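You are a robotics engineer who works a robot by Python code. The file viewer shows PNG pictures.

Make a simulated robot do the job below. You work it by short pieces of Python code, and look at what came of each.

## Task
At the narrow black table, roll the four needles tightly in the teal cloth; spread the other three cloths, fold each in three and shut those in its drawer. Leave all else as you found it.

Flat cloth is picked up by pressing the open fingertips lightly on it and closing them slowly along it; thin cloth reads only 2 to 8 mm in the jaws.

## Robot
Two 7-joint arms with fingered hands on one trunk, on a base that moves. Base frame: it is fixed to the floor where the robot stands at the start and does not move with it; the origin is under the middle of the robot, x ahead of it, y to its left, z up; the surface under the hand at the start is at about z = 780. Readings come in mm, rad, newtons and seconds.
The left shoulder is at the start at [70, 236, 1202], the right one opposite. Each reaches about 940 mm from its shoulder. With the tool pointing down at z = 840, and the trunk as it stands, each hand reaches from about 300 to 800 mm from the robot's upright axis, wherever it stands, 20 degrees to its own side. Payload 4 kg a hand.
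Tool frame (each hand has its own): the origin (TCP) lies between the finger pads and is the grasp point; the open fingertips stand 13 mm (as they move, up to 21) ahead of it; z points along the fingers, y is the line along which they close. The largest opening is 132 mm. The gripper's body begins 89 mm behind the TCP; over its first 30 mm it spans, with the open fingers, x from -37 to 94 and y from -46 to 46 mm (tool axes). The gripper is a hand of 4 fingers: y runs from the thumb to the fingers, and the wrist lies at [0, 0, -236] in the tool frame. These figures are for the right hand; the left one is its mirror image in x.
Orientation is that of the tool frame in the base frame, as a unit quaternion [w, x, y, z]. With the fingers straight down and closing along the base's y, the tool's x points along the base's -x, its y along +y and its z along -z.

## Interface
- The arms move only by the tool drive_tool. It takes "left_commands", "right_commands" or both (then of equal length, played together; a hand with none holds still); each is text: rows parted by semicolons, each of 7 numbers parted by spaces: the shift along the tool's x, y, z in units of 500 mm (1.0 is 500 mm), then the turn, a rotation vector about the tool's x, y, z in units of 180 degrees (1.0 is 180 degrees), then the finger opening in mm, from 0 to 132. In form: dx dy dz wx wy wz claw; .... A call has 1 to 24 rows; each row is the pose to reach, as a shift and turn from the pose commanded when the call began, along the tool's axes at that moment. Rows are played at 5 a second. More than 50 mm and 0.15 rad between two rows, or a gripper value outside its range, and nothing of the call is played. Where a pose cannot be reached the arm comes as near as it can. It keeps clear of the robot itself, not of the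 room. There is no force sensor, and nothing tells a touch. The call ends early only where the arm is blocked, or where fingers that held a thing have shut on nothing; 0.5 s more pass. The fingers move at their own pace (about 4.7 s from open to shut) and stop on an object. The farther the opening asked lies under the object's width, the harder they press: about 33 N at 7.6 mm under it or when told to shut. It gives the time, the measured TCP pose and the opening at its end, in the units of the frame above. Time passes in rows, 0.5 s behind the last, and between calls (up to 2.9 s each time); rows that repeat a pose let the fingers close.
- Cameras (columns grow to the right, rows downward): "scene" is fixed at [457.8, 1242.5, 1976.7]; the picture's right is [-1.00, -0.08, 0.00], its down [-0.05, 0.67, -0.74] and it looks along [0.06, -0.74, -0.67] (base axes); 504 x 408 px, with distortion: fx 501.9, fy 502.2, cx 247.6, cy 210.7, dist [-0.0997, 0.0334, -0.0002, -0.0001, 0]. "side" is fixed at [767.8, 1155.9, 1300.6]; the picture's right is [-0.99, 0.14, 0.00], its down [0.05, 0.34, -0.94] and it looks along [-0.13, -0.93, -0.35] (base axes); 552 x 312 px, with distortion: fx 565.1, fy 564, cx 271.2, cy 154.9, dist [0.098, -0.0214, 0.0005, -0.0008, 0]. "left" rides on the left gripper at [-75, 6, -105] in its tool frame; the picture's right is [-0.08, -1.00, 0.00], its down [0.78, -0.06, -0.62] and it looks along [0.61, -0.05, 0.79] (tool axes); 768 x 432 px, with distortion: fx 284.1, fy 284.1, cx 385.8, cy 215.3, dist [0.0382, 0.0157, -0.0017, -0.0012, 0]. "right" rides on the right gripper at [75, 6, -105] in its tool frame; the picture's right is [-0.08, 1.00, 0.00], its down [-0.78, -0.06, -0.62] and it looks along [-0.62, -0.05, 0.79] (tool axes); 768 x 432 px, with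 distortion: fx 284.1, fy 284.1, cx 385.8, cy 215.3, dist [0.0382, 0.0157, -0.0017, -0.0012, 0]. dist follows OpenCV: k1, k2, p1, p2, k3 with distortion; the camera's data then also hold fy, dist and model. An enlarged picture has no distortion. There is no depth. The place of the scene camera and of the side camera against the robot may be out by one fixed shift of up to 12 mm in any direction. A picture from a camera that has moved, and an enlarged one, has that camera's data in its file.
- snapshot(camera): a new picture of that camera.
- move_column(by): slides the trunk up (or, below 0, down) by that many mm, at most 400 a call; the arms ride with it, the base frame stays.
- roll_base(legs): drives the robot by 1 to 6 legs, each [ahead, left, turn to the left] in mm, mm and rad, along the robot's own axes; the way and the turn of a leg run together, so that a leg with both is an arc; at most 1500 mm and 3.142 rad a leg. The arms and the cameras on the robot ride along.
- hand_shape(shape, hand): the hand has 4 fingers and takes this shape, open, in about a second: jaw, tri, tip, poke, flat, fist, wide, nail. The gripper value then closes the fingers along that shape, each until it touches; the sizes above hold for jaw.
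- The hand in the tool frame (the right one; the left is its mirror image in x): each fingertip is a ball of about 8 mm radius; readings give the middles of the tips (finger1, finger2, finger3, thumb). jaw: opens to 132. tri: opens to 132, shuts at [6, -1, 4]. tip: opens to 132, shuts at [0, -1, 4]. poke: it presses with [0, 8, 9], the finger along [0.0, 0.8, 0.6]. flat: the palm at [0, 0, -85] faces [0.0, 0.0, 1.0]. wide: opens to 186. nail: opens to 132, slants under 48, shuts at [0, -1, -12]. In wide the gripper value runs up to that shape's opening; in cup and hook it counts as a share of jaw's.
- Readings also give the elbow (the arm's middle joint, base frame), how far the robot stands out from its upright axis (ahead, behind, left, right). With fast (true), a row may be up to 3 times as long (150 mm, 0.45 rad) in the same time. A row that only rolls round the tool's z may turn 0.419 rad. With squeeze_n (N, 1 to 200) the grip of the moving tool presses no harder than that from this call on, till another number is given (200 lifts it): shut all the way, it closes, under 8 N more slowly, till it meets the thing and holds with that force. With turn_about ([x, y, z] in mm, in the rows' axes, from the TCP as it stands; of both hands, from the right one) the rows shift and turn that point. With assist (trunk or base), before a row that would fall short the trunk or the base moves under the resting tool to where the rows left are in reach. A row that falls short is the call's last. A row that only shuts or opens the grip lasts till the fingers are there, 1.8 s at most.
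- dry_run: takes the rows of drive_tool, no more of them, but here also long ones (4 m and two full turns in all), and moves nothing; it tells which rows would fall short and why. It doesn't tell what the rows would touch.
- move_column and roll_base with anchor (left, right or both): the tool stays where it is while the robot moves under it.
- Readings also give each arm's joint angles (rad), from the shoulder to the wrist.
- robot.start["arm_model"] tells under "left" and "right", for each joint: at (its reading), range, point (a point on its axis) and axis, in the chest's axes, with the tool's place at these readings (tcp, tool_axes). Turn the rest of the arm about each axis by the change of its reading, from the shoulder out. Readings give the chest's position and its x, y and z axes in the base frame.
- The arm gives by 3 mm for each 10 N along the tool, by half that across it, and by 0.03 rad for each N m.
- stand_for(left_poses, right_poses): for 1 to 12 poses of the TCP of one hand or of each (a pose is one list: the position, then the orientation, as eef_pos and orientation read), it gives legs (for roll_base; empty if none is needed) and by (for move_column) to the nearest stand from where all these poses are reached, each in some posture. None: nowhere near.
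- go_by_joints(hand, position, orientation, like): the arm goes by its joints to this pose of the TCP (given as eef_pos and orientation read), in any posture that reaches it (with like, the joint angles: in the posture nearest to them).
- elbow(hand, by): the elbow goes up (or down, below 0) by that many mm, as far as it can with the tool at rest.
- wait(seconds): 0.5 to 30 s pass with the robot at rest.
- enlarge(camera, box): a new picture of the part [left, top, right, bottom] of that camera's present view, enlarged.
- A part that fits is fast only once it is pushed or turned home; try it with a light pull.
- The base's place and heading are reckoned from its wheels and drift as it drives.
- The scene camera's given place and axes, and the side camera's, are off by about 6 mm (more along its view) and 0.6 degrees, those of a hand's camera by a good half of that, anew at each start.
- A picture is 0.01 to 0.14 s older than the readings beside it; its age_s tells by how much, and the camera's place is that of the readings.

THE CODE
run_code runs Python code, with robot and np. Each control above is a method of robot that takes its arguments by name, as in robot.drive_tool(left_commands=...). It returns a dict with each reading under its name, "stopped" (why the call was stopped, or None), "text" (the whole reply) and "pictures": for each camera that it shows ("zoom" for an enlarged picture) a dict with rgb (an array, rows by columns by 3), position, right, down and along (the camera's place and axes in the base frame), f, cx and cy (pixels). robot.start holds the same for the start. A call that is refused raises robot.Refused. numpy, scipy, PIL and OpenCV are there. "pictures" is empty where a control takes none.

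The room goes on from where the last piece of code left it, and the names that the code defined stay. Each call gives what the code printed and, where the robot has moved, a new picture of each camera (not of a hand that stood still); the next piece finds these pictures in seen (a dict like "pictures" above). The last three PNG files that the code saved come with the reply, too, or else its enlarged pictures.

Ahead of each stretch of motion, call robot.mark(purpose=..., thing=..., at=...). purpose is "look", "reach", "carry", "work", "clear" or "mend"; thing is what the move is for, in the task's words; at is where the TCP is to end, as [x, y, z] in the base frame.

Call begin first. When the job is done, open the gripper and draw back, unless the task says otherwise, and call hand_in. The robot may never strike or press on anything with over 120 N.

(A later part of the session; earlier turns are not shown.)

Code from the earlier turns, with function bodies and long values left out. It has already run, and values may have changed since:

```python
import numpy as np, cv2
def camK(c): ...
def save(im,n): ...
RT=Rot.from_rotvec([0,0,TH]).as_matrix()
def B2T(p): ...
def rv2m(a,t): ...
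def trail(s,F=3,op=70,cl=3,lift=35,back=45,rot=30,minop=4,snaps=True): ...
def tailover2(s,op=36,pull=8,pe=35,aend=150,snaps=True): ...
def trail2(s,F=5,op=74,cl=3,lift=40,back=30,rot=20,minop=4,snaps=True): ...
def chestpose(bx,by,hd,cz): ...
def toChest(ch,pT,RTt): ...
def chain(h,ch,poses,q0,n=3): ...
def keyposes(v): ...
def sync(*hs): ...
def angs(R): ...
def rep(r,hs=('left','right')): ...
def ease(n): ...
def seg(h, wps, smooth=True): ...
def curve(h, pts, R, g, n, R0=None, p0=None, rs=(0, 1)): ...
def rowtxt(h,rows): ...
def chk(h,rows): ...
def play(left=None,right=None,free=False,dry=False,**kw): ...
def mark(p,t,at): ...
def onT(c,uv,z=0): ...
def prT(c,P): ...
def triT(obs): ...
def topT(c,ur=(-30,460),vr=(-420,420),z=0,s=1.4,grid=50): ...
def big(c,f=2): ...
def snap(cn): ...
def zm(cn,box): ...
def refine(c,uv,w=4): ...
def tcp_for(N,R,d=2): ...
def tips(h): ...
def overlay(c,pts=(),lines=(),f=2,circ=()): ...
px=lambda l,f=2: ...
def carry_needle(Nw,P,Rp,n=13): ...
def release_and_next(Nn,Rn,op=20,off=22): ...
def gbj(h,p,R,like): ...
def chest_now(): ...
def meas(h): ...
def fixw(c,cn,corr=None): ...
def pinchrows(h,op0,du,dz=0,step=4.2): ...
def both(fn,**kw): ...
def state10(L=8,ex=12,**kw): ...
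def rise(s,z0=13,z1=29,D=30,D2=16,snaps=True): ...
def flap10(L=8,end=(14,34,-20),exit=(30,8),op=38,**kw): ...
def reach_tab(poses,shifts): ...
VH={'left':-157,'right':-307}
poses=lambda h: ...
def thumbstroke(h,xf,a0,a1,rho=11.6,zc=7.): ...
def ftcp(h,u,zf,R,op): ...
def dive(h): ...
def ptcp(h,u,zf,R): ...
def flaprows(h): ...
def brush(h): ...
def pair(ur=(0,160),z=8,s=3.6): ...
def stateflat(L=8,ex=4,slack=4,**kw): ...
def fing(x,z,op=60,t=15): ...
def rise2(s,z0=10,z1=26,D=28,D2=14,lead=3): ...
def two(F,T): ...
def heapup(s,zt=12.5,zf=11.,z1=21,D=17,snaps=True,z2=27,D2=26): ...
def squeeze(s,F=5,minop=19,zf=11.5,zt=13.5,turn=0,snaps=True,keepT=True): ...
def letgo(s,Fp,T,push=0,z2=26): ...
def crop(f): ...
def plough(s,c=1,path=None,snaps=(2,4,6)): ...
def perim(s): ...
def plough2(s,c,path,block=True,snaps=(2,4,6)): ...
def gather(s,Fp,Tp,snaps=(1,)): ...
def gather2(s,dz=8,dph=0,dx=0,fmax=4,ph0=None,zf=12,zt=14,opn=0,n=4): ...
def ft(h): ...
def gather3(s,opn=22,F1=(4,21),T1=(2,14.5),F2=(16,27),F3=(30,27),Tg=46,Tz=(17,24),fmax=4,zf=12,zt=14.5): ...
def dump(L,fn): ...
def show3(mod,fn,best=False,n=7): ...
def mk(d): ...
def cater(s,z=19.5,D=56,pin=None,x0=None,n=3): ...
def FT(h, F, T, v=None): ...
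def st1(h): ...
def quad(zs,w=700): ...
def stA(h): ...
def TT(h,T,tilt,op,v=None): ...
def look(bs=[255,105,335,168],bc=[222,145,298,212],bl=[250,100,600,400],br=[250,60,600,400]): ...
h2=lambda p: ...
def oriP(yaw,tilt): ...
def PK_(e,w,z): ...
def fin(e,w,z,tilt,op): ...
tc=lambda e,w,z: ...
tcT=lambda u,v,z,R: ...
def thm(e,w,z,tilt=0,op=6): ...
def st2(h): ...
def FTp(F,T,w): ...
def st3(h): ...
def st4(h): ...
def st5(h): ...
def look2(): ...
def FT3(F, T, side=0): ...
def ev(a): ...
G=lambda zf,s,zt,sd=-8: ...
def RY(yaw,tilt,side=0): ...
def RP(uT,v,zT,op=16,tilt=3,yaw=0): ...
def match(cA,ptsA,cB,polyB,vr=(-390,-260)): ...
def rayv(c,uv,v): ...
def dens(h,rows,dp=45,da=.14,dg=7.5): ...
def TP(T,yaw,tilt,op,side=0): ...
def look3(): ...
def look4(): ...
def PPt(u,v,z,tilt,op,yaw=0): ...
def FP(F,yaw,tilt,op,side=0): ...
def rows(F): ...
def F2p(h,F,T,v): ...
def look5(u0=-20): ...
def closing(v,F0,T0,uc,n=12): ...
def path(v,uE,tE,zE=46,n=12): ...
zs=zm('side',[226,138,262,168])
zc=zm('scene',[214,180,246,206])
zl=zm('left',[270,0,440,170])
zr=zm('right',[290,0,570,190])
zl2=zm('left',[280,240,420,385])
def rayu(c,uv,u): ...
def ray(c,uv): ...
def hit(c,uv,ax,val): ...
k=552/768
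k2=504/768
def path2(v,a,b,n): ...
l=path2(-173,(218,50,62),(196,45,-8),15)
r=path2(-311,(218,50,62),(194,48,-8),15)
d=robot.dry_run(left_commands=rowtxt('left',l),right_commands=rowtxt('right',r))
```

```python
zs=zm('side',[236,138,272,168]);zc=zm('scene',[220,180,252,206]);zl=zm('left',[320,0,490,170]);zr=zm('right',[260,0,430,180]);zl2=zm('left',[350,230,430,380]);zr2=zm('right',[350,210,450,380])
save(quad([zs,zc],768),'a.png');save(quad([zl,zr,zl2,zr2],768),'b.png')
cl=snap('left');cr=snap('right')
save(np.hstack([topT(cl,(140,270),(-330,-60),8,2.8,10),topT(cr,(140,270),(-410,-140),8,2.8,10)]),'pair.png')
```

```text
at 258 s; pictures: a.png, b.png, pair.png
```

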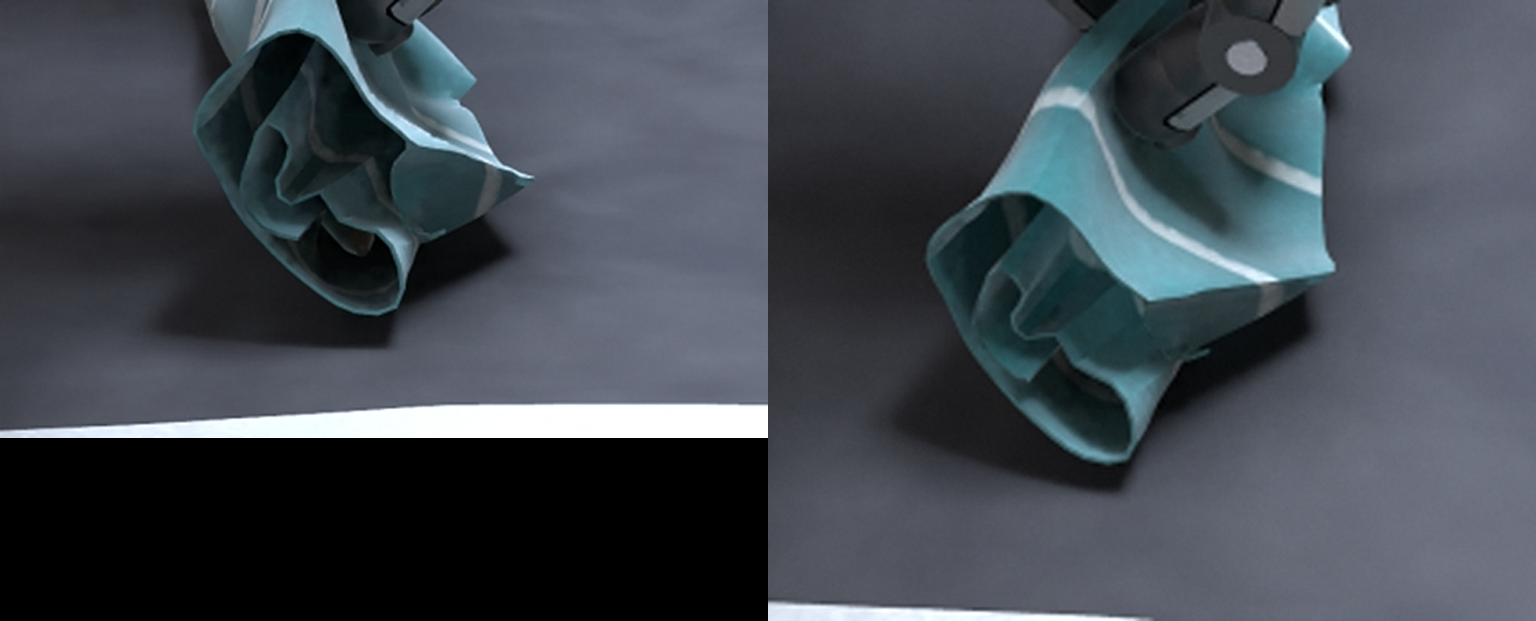

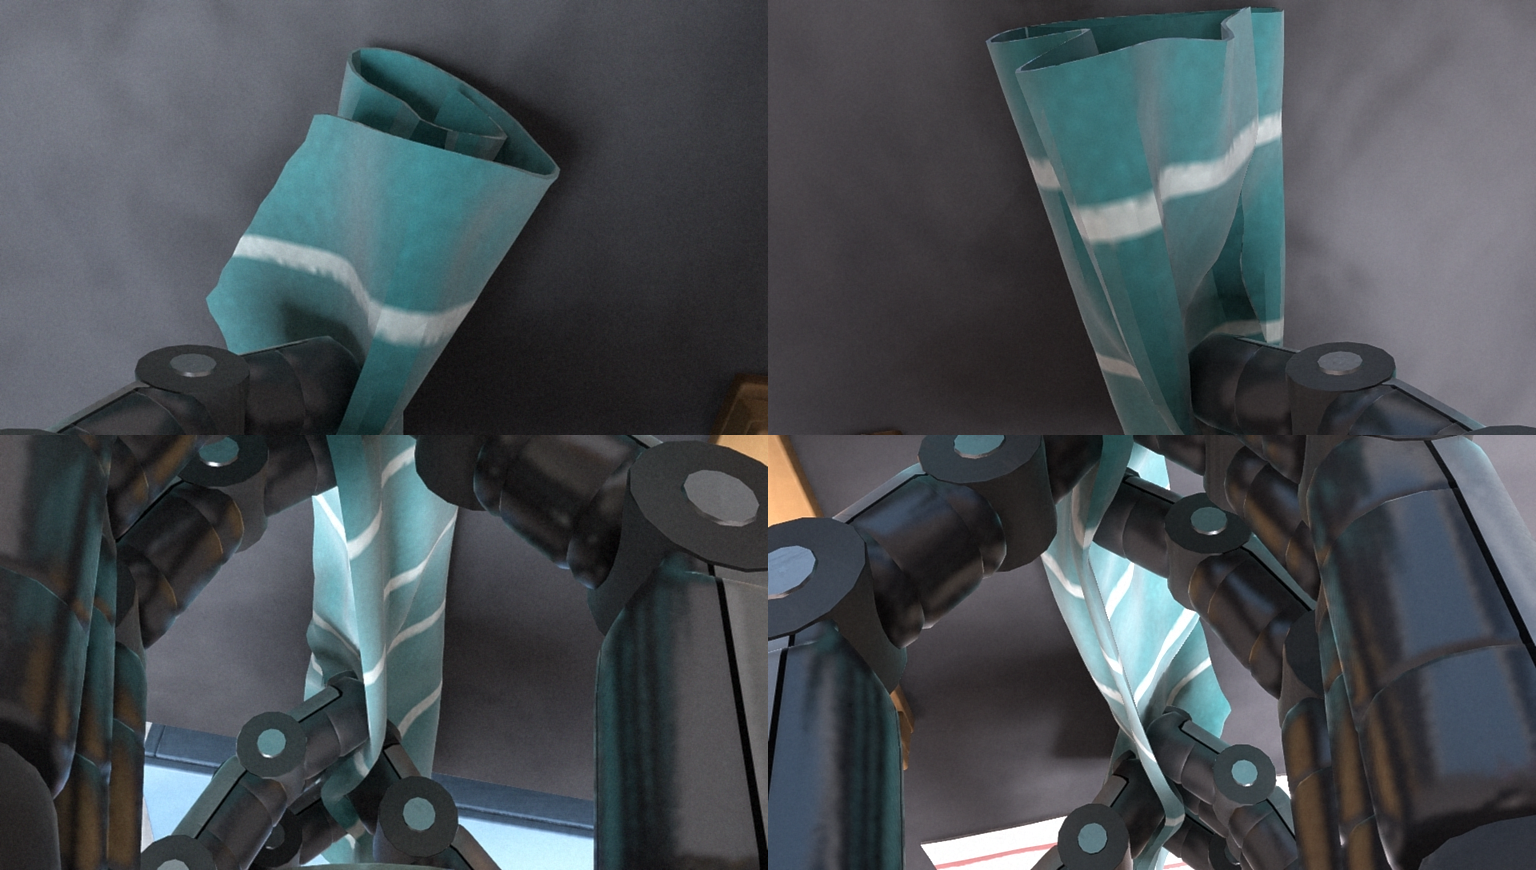

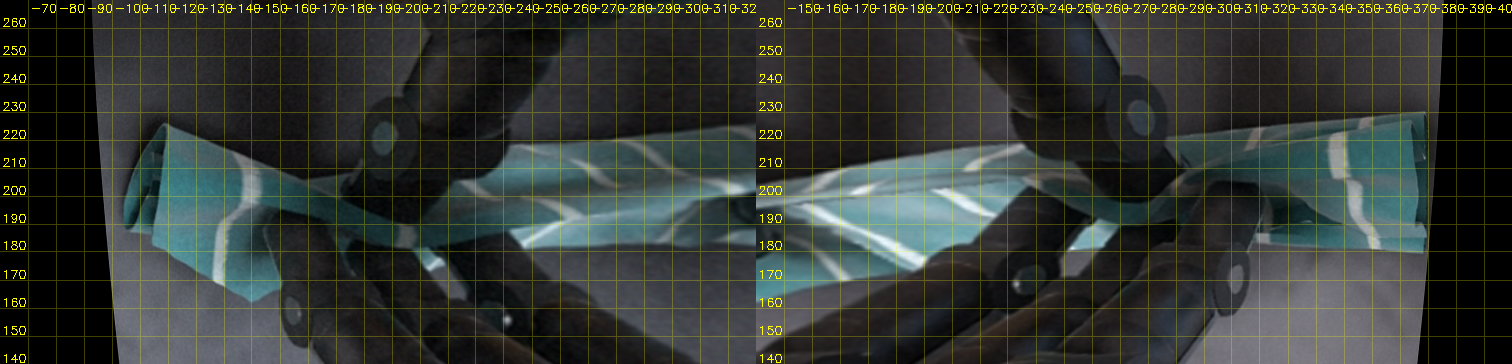

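```python
R1=RY(0,-10)
l=curve('left',[tcT(203,-172,38,R1),tcT(205,-172,32,R1),tcT(195,-172,32,R1),tcT(181,-172,30,R1)],R1,0,13)
r=curve('right',[tcT(206,-310,40,R1),tcT(208,-310,33,R1),tcT(196,-310,33,R1),tcT(181,-310,31,R1)],R1,0,13)
mark('work','teal cloth, roll',r[-1][0]);play(left=l,right=r,squeeze_n=6)
for h in VH: print(tips(h).round(1))
def look6(u0=120):
    save(quad([zm('left',[260,0,500,385]),zm('right',[260,0,520,380]),zm('side',[228,120,288,170]),zm('scene',[214,162,264,212])]),'z.png')
    cl=snap('left');cr=snap('right')
    save(np.hstack([topT(cl,(u0,u0+150),(-330,-60),10,2.8,10),topT(cr,(u0,u0+150),(-410,-140),10,2.8,10)]),'pair.png')
look6()
```

```text
left t=261.5 [ 179.4 -171.7   36.6] {'tilt': -10.5, 'side': -0.3, 'yaw': -180.0} open 0.5 err [-1.5  0.3  1.5] q [ 1.82  0.22 -2.16  1.5  -1.06  0.45 -0.05]
right t=261.5 [ 181.9 -309.5   36.8] {'tilt': -9.7, 'side': -0.2, 'yaw': 180.0} open 0.0 err [1.  0.5 0.7] q [ 1.73  0.12 -2.07  1.25 -1.27  0.42 -0.69]
[[ 173.6 -149.2   33.2]
 [ 167.8 -172.2   32.6]
 [ 172.7 -193.8   34.1]
 [ 184.3 -171.8   33.2]]
[[ 181.7 -332.7   32.2]
 [ 173.8 -309.1   31.4]
 [ 181.8 -286.6   31.3]
 [ 190.8 -310.3   32. ]]
at 262 s; pictures: scene, right, left, side, z.png, pair.png
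```

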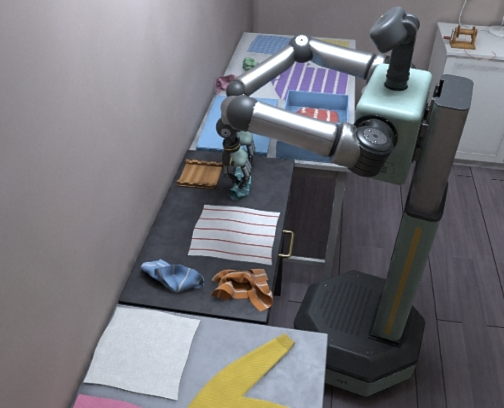

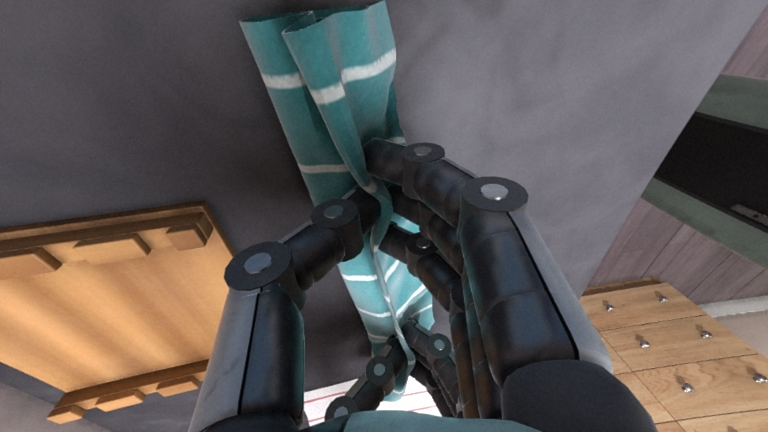

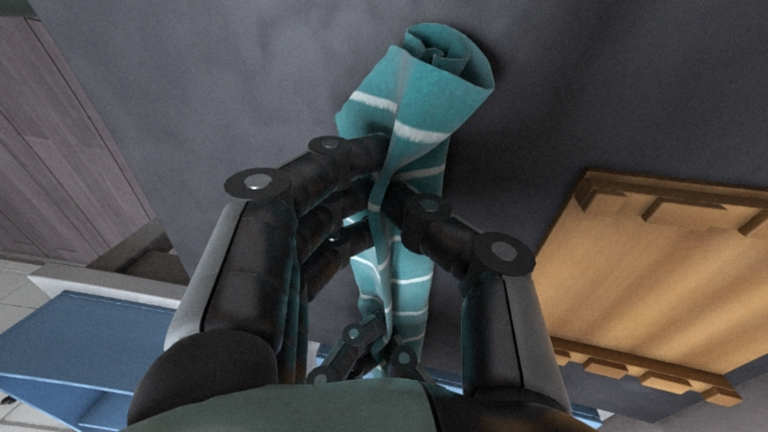

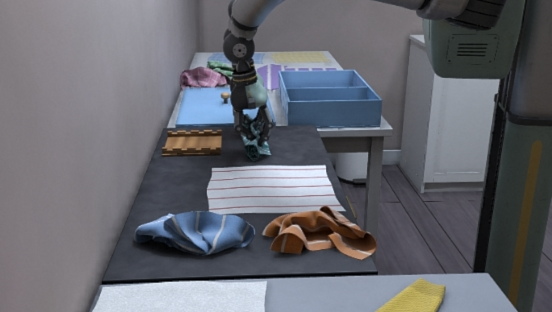

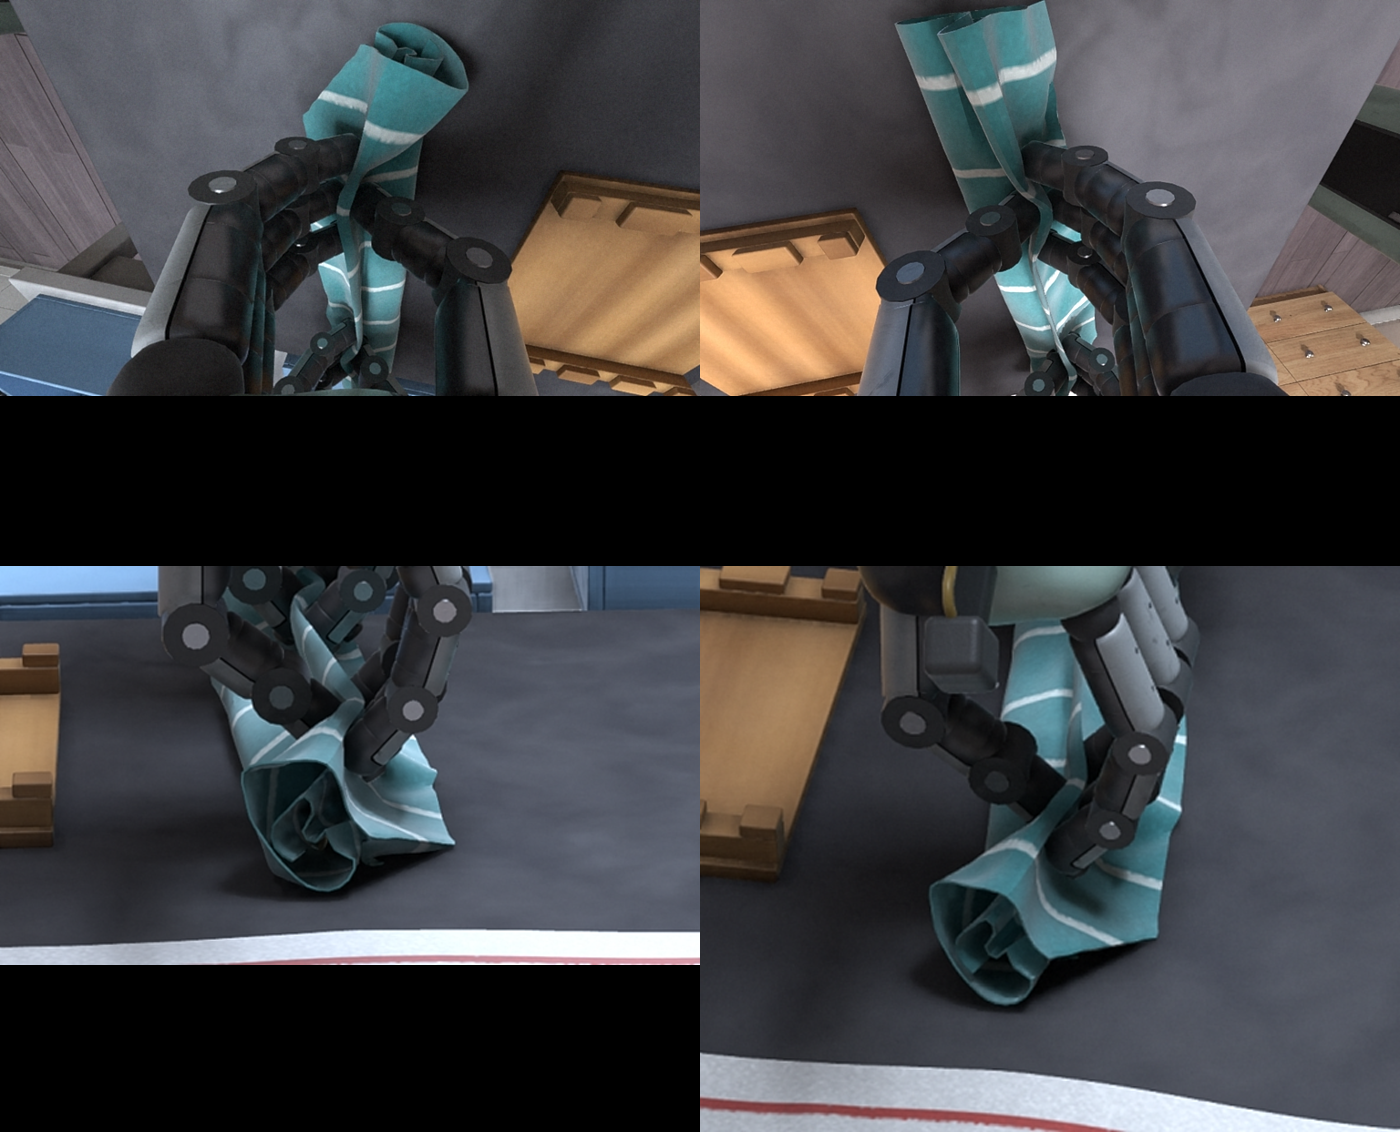

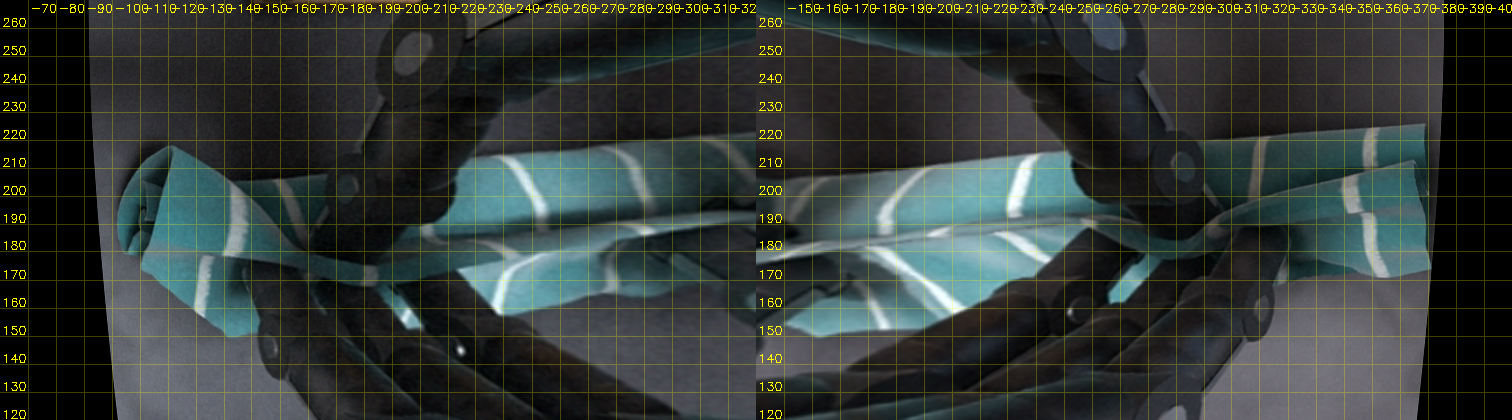

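```python
def ast(v,F,T): return [FT3((f[0],v,f[1]),(t[0],v,t[1])) for f,t in zip(F,T)]
l=ast(-172,[(165,32),(163,31),(162,30),(162,29),(162,28),(162,26),(162,23),(162,19),(162,15),(162,13)],[(189,33),(193,36),(198,39),(204,41),(210,40),(216,36),(220,30),(221,23),(221,17),(221,14)])
r=ast(-310,[(170,31),(168,30),(166,30),(165,29),(165,28),(165,27),(165,25),(165,21),(165,16),(165,13)],[(194,33),(199,36),(204,39),(210,41),(216,41),(223,39),(229,34),(234,27),(235,19),(235,14)])
l=dens('left',l,dg=8);r=dens('right',r,dg=8);print(len(l),len(r))
mark('reach','teal cloth, roll',r[-1][0]);play(left=l,right=r,squeeze_n=6)
for h in VH: print(tips(h).round(1))
look6()
```

```text
11 11
left t=264.3 [ 188.5 -171.8   18.6] {'tilt': -0.6, 'side': -0.2, 'yaw': -179.9} open 41.0 err [-2.   0.2  0.6] q [ 1.81  0.22 -2.17  1.62 -1.01  0.22  0.04]
right t=264.3 [ 199.6 -309.5   18.9] {'tilt': -0.2, 'side': -0.0, 'yaw': 179.9} open 51.0 err [0.6 0.5 0.9] q [ 1.7   0.2  -2.03  1.38 -1.17  0.2  -0.61]
[[ 160.3 -148.5   13.5]
 [ 159.7 -171.7   14.3]
 [ 160.2 -194.6   14.4]
 [ 218.5 -171.2   15.5]]
[[ 165.7 -332.7   14. ]
 [ 167.4 -309.9   14.6]
 [ 166.  -286.2   14.1]
 [ 234.6 -309.8   15.3]]
at 264 s; pictures: scene, right, left, side, z.png, pair.png
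```

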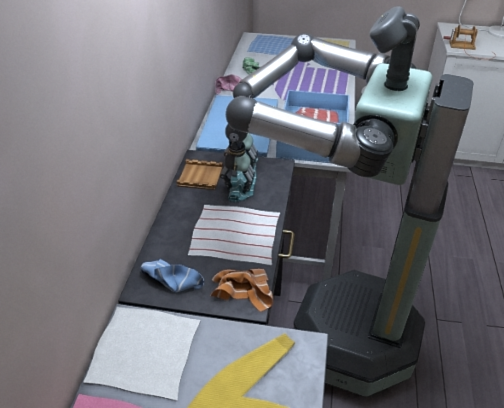

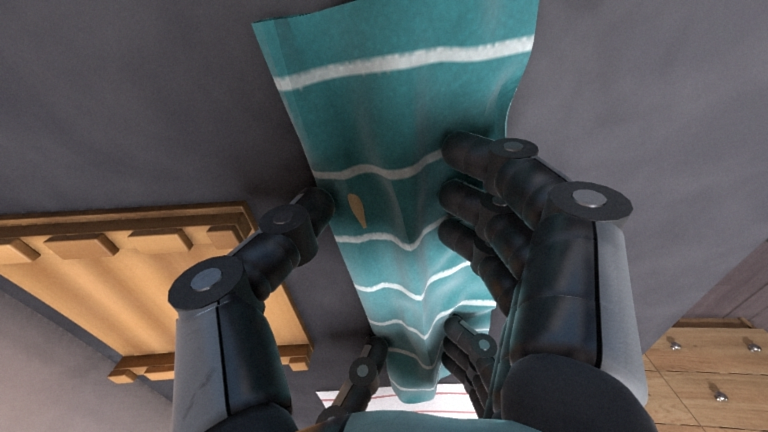

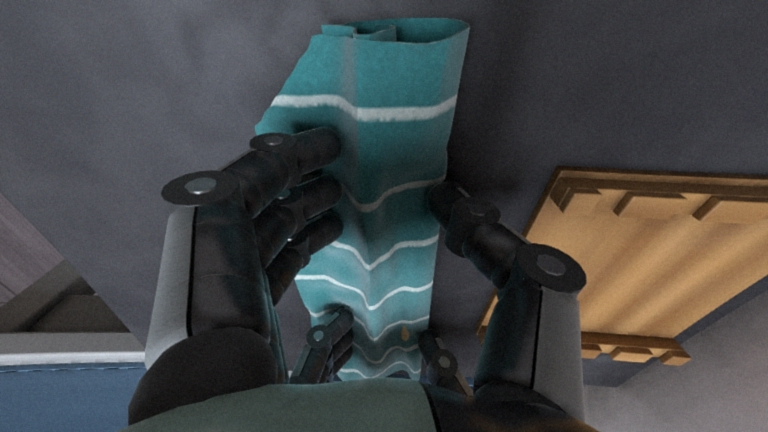

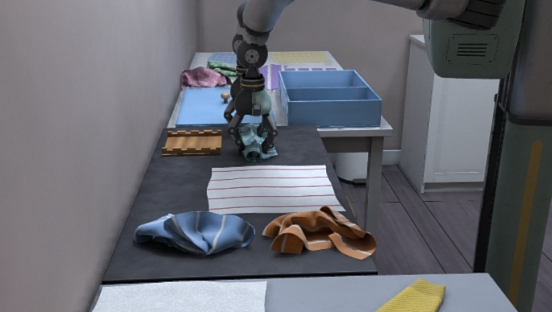

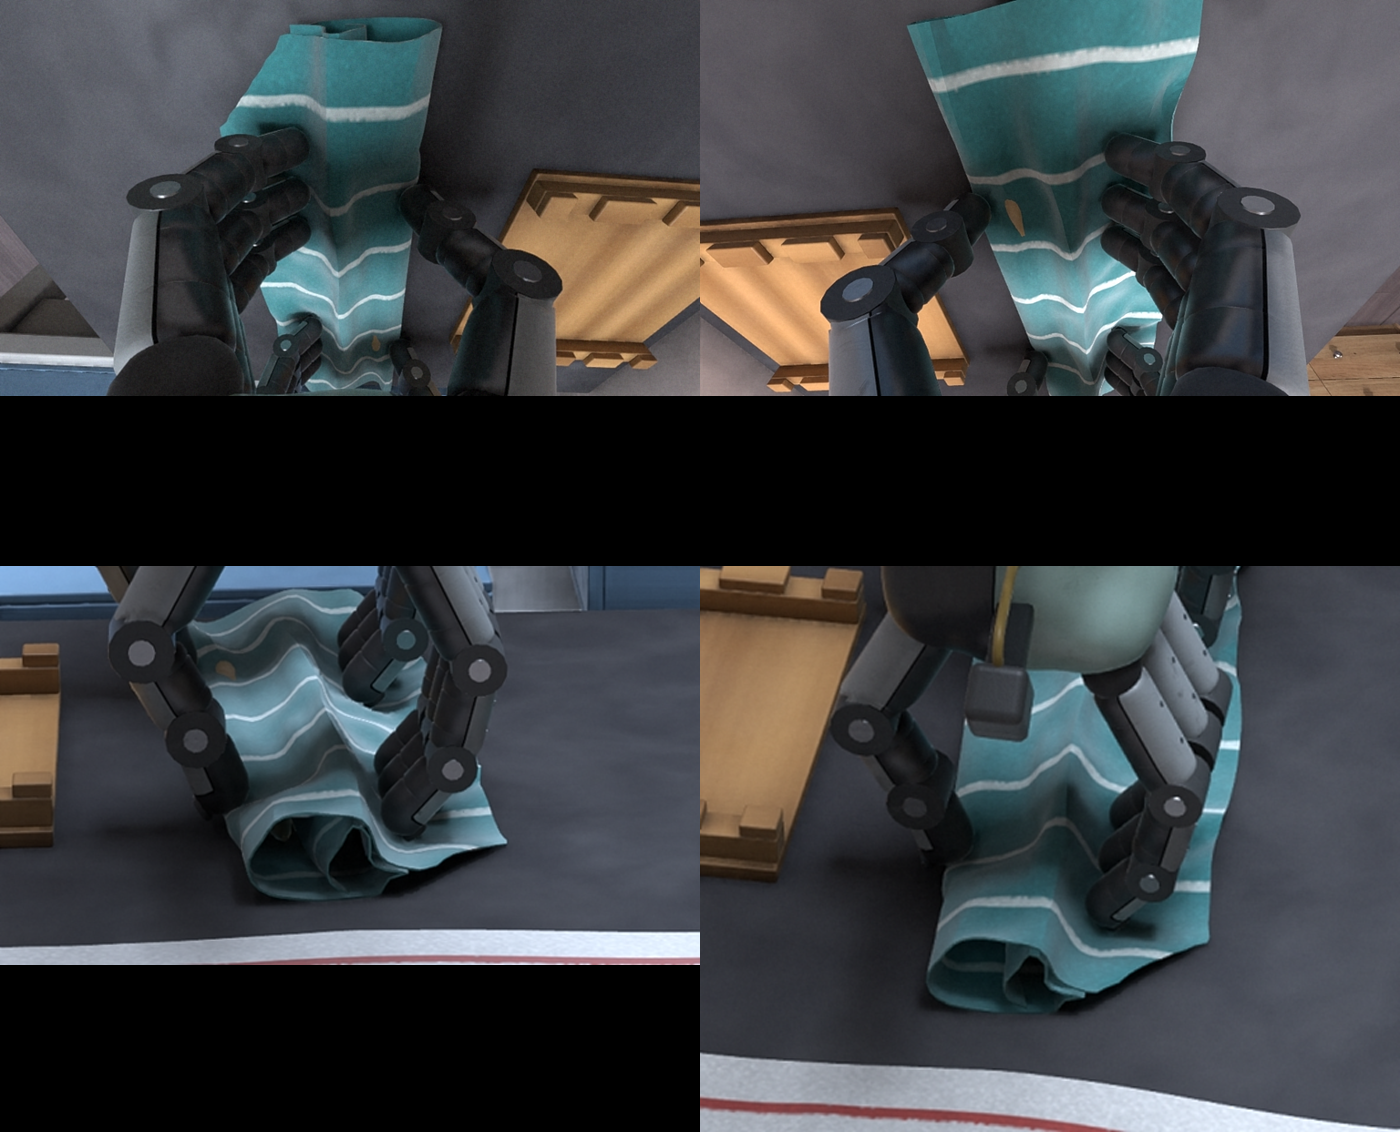

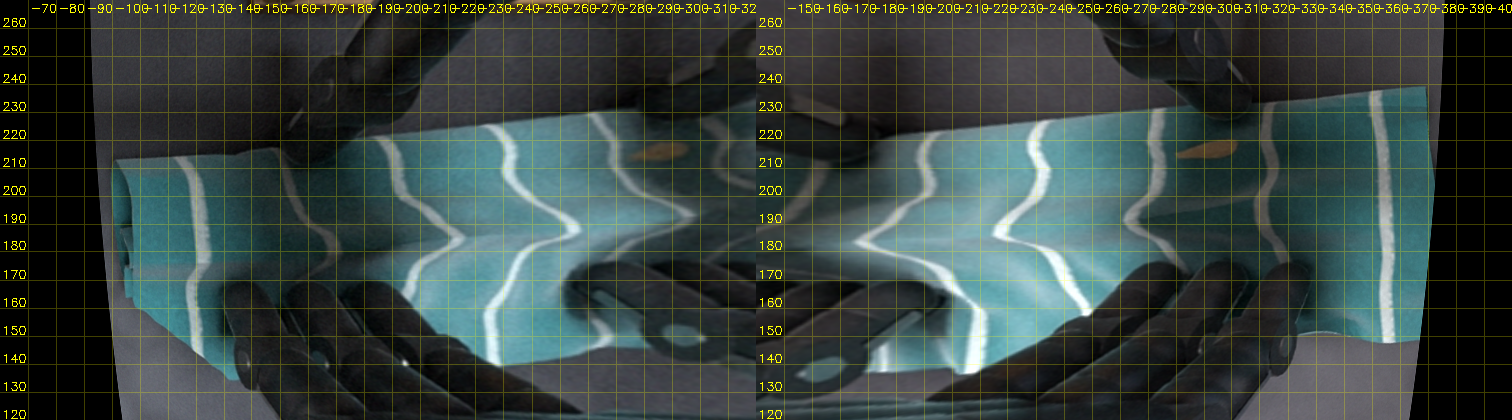

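```python
zs=zm('side',[240,147,270,164]);zc=zm('scene',[228,190,252,207]);zl=zm('left',[300,0,480,70]);zr=zm('right',[230,0,560,120])
def enh(c,f=2,g=.6): return (255*(big(c,f)/255.)**g).astype(np.uint8)
save(np.vstack([enh(zs)[:, :1008],enh(zc)]),'a.png');save(np.vstack([enh(zl,2)[150:720],enh(zr,2)[100:600]]),'b.png')
```

```text
at 264 s; pictures: a.png, b.png
```

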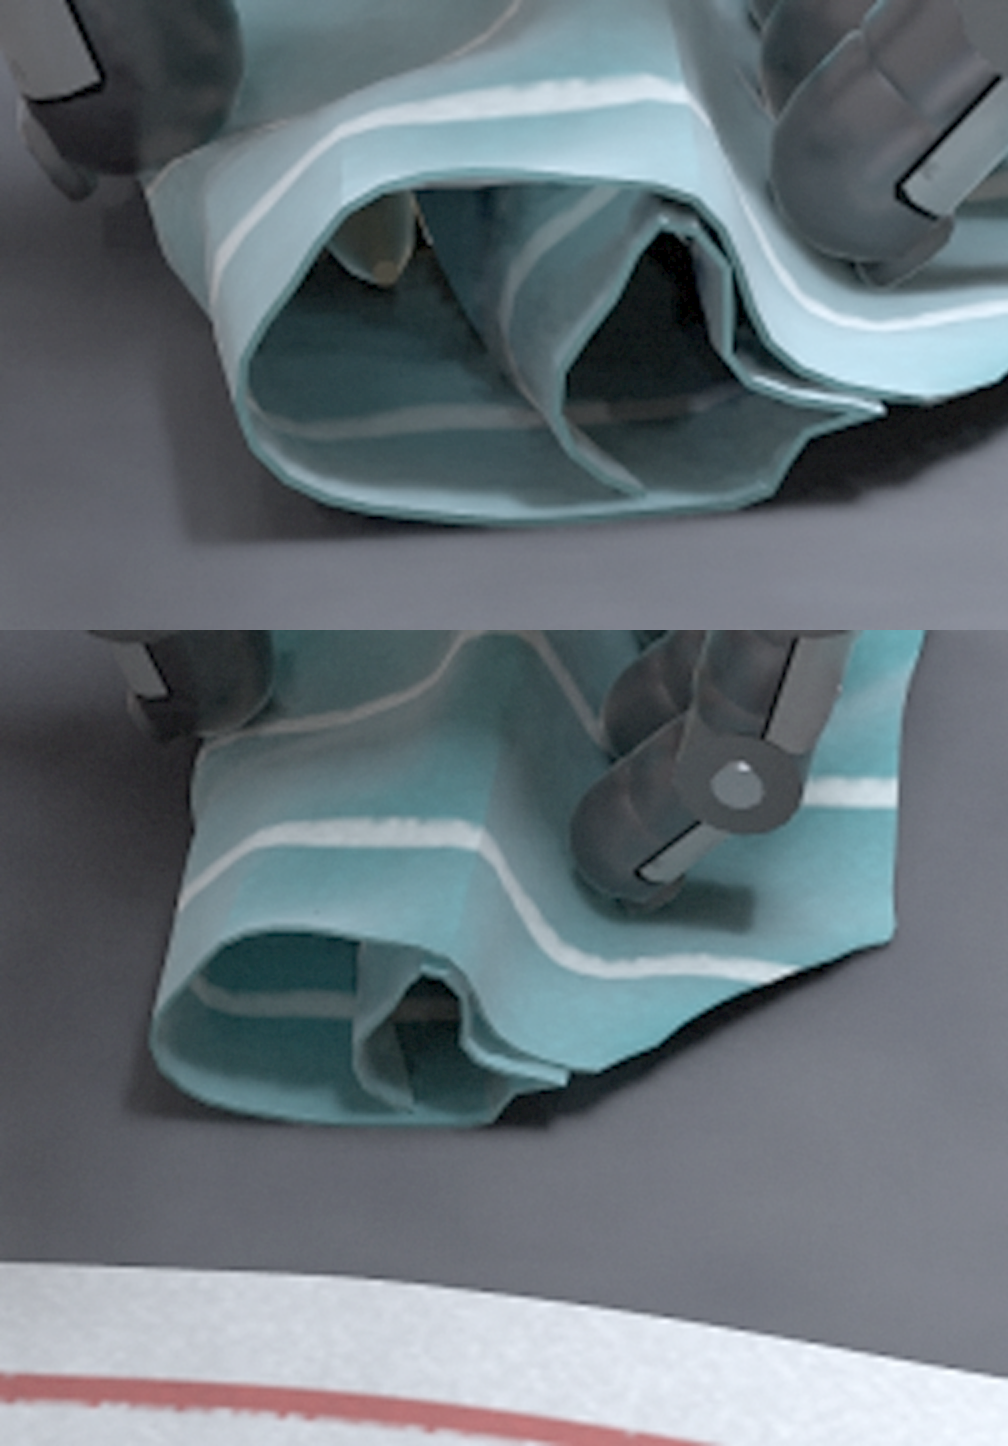

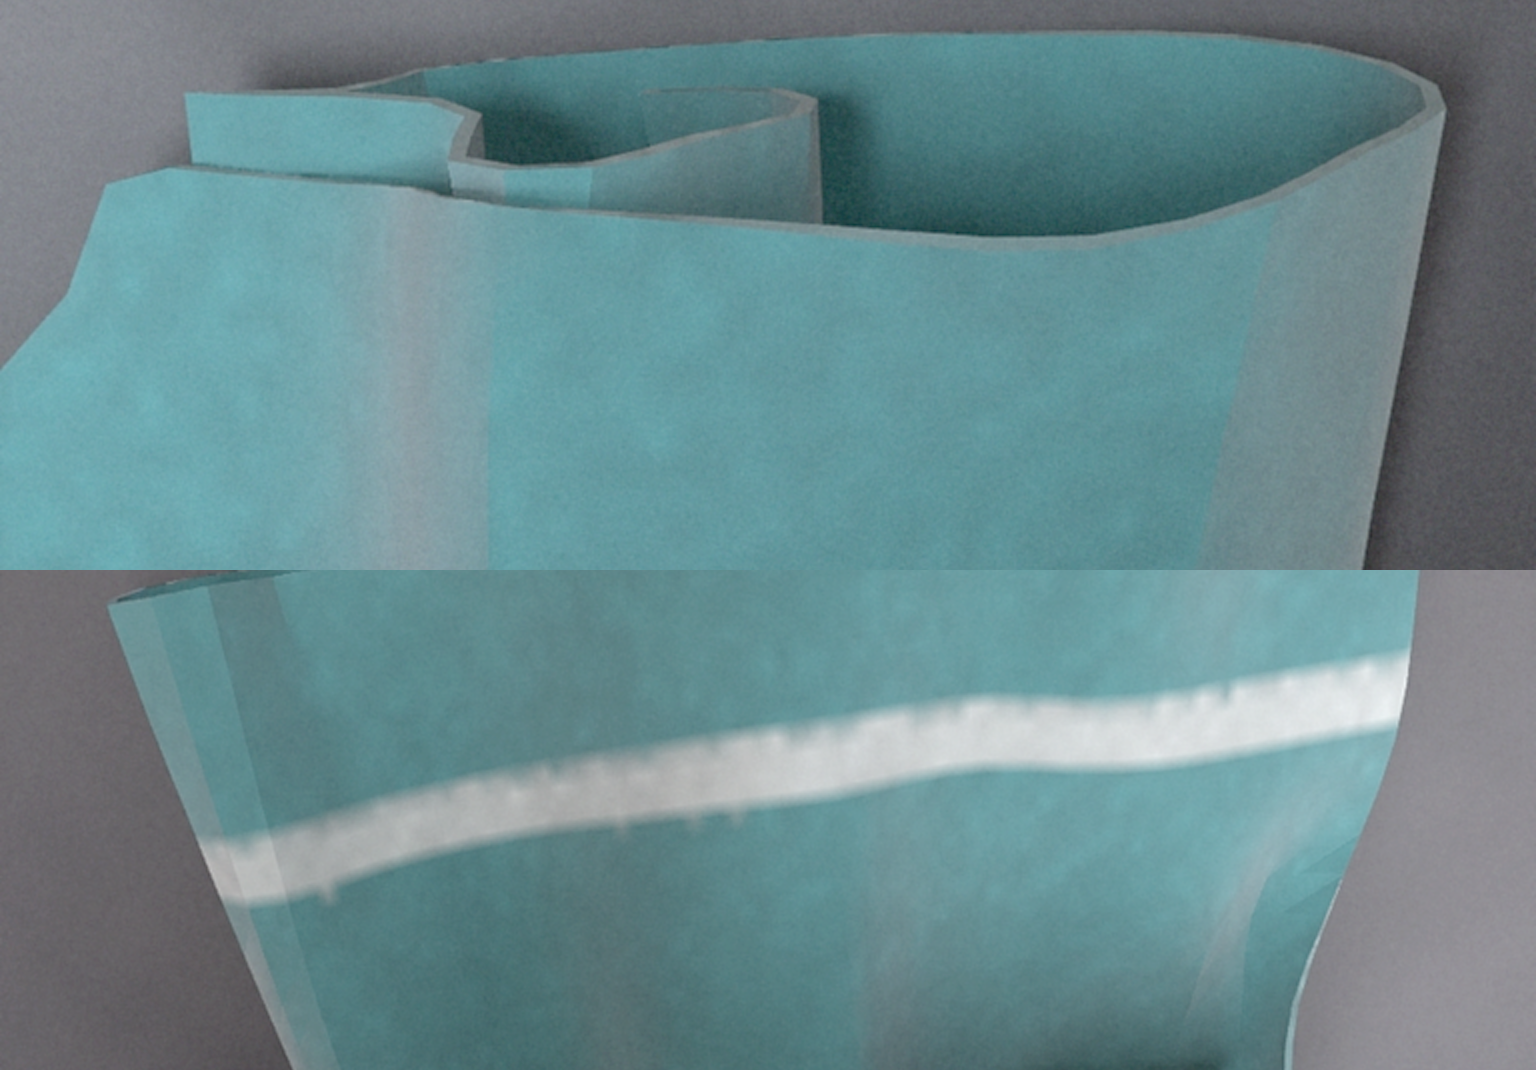

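```python
def slide(v,F0,T0,F1,n=18):
    out=[];e_=ease(n-3)
    for i in range(n):
        D=max(46,(T0-F0)-5.5*(i+1));uF=F0+(F1-F0)*(e_[i-3] if i>=3 else 0)
        out.append(FT3((uF,v,13),(uF+D,v,13.8)))
    return out
l=slide(-172,162,221,4);r=slide(-310,165,235,0)
d=robot.dry_run(left_commands=rowtxt('left',l),right_commands=rowtxt('right',r));print(d['text'][:100],chk('right',r))
if 'every row is in reach' in d['text']:
    mark('mend','teal cloth, roll',r[-1][0]);play(left=l,right=r,squeeze_n=6)
    for h in VH: print(tips(h).round(1))
    look5(-40)
    save(enh(zm('side',[298,146,332,166])),'a.png')
```

```text
every row is in reach
left fingertips at the last pose, as now bent (base frame): [[426.0, -166.0, 8 [13.738  0.003]
left t=268.3 [  23.9 -172.3   21.5] {'tilt': -0.6, 'side': -0.3, 'yaw': -179.8} open 23.8 err [-2.1 -0.3  3.6] q [ 1.82  0.19 -2.08  2.1  -1.05 -0.    0.51]
right t=268.3 [  22.7 -310.1   18.2] {'tilt': -0.1, 'side': -0.1, 'yaw': 179.9} open 25.7 err [ 0.7 -0.1  0.3] q [ 1.73  0.46 -2.01  2.11 -1.18 -0.06 -0.2 ]
[[   3.4 -149.9   16.1]
 [   3.9 -172.4   16.8]
 [   5.2 -195.4   16.6]
 [  44.4 -172.4   19.1]]
[[   3.  -332.9   13. ]
 [   2.5 -310.3   12.2]
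 [   1.3 -286.5   12.9]
 [  44.1 -310.5   15.5]]
at 270 s; pictures: scene, right, left, side, z.png, pair.png, a.png
```

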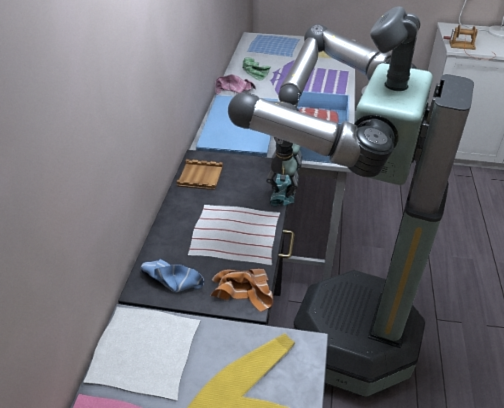

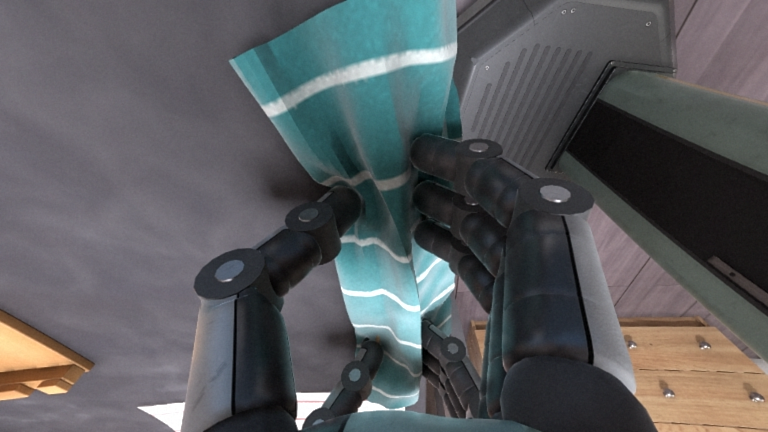

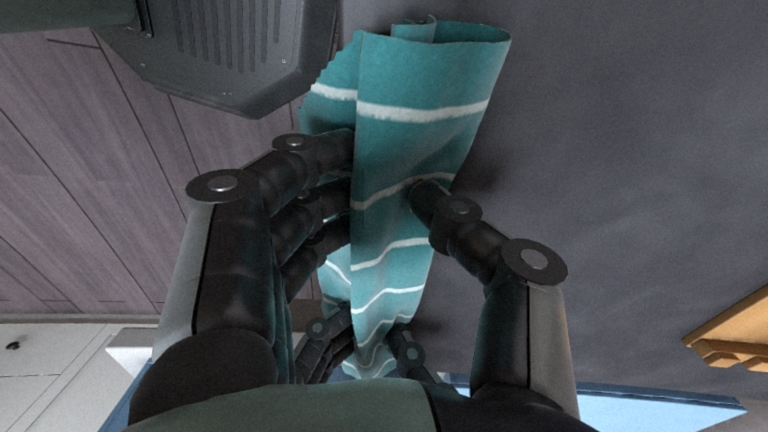

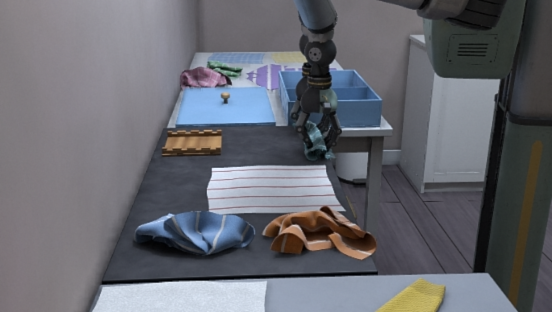

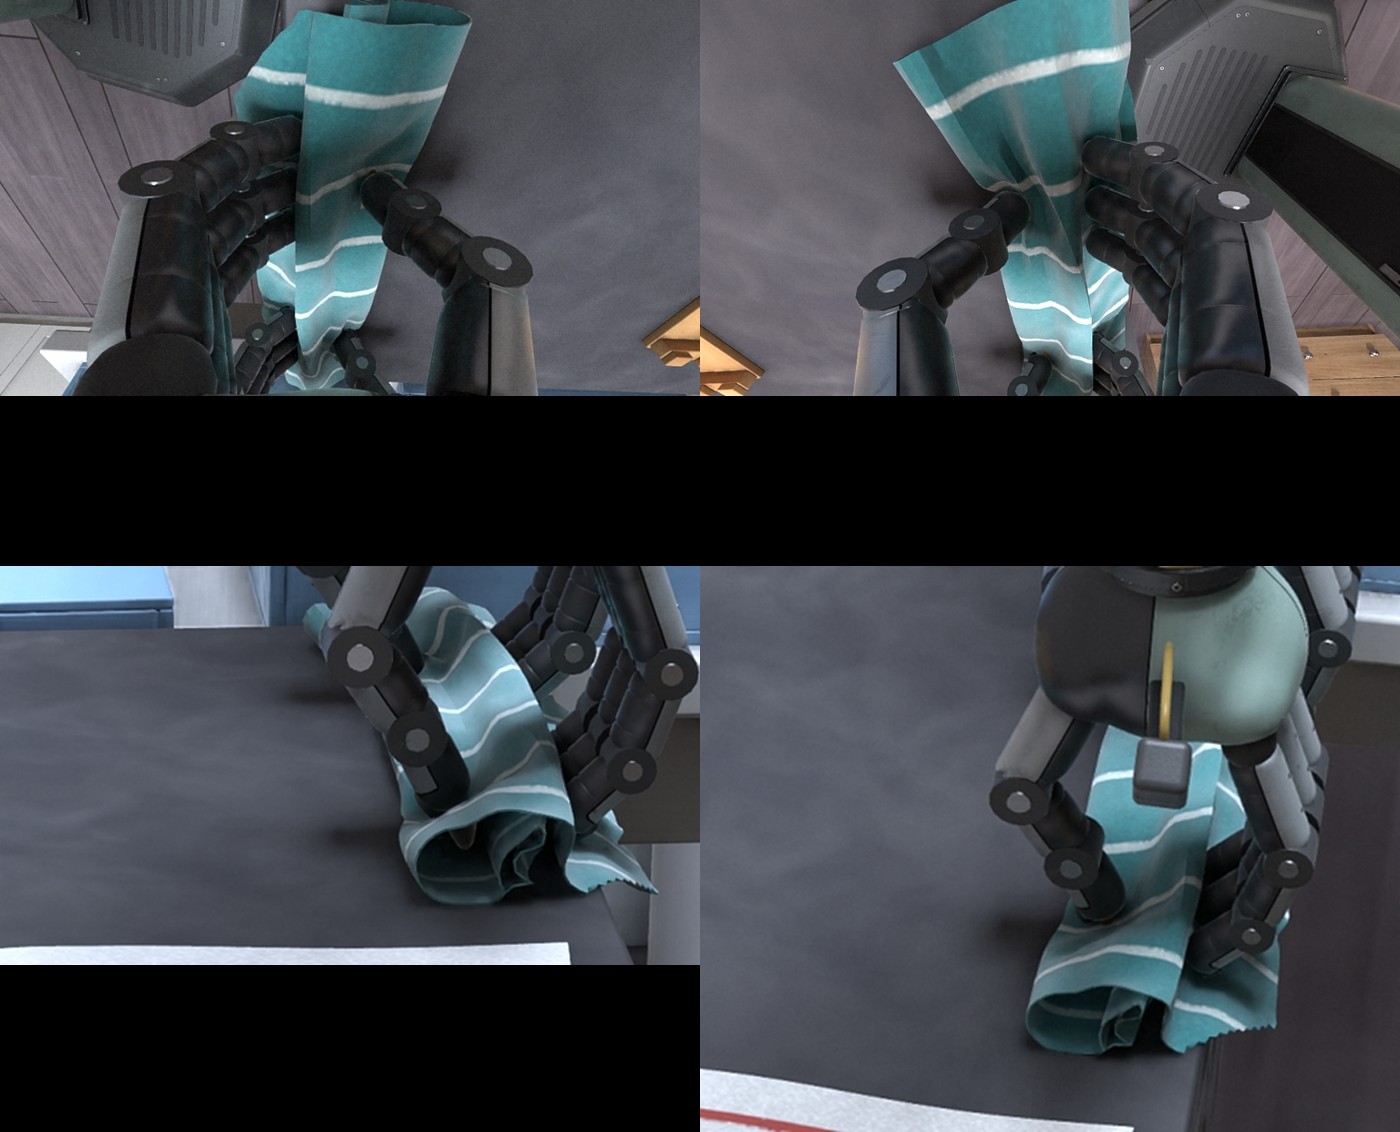

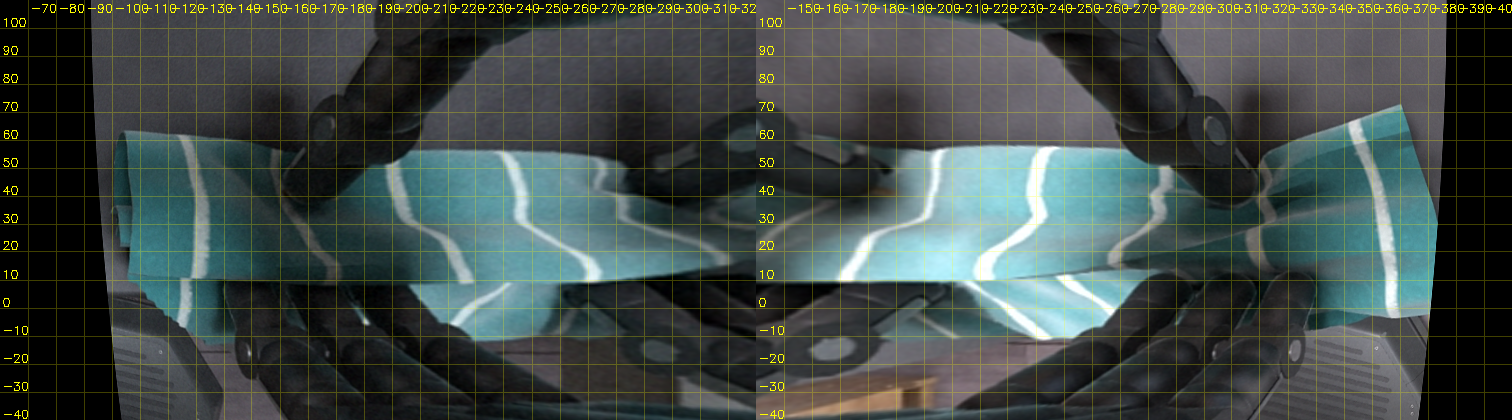

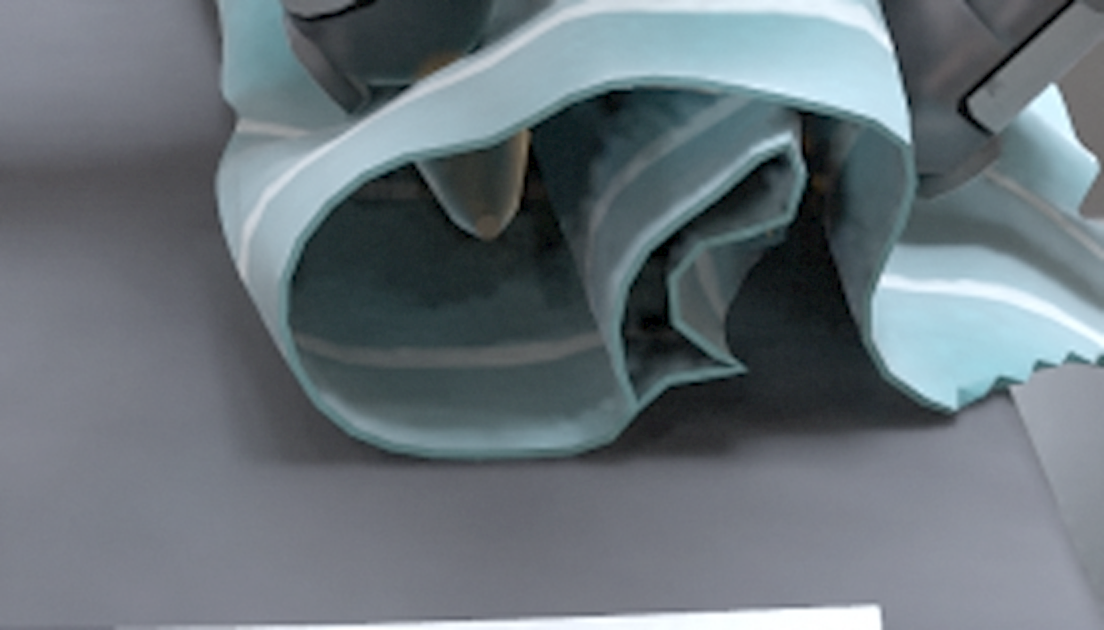

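```python
zs=zm('side',[312,146,330,160]);zc=zm('scene',[272,194,292,210])
save(enh(zs,2,.4),'a.png');save(enh(zc,2,.5),'b.png')
zl=zm('left',[340,0,520,110]);save(enh(zl,2,.6),'c.png')
```

```text
at 274 s; pictures: a.png, b.png, c.png
```

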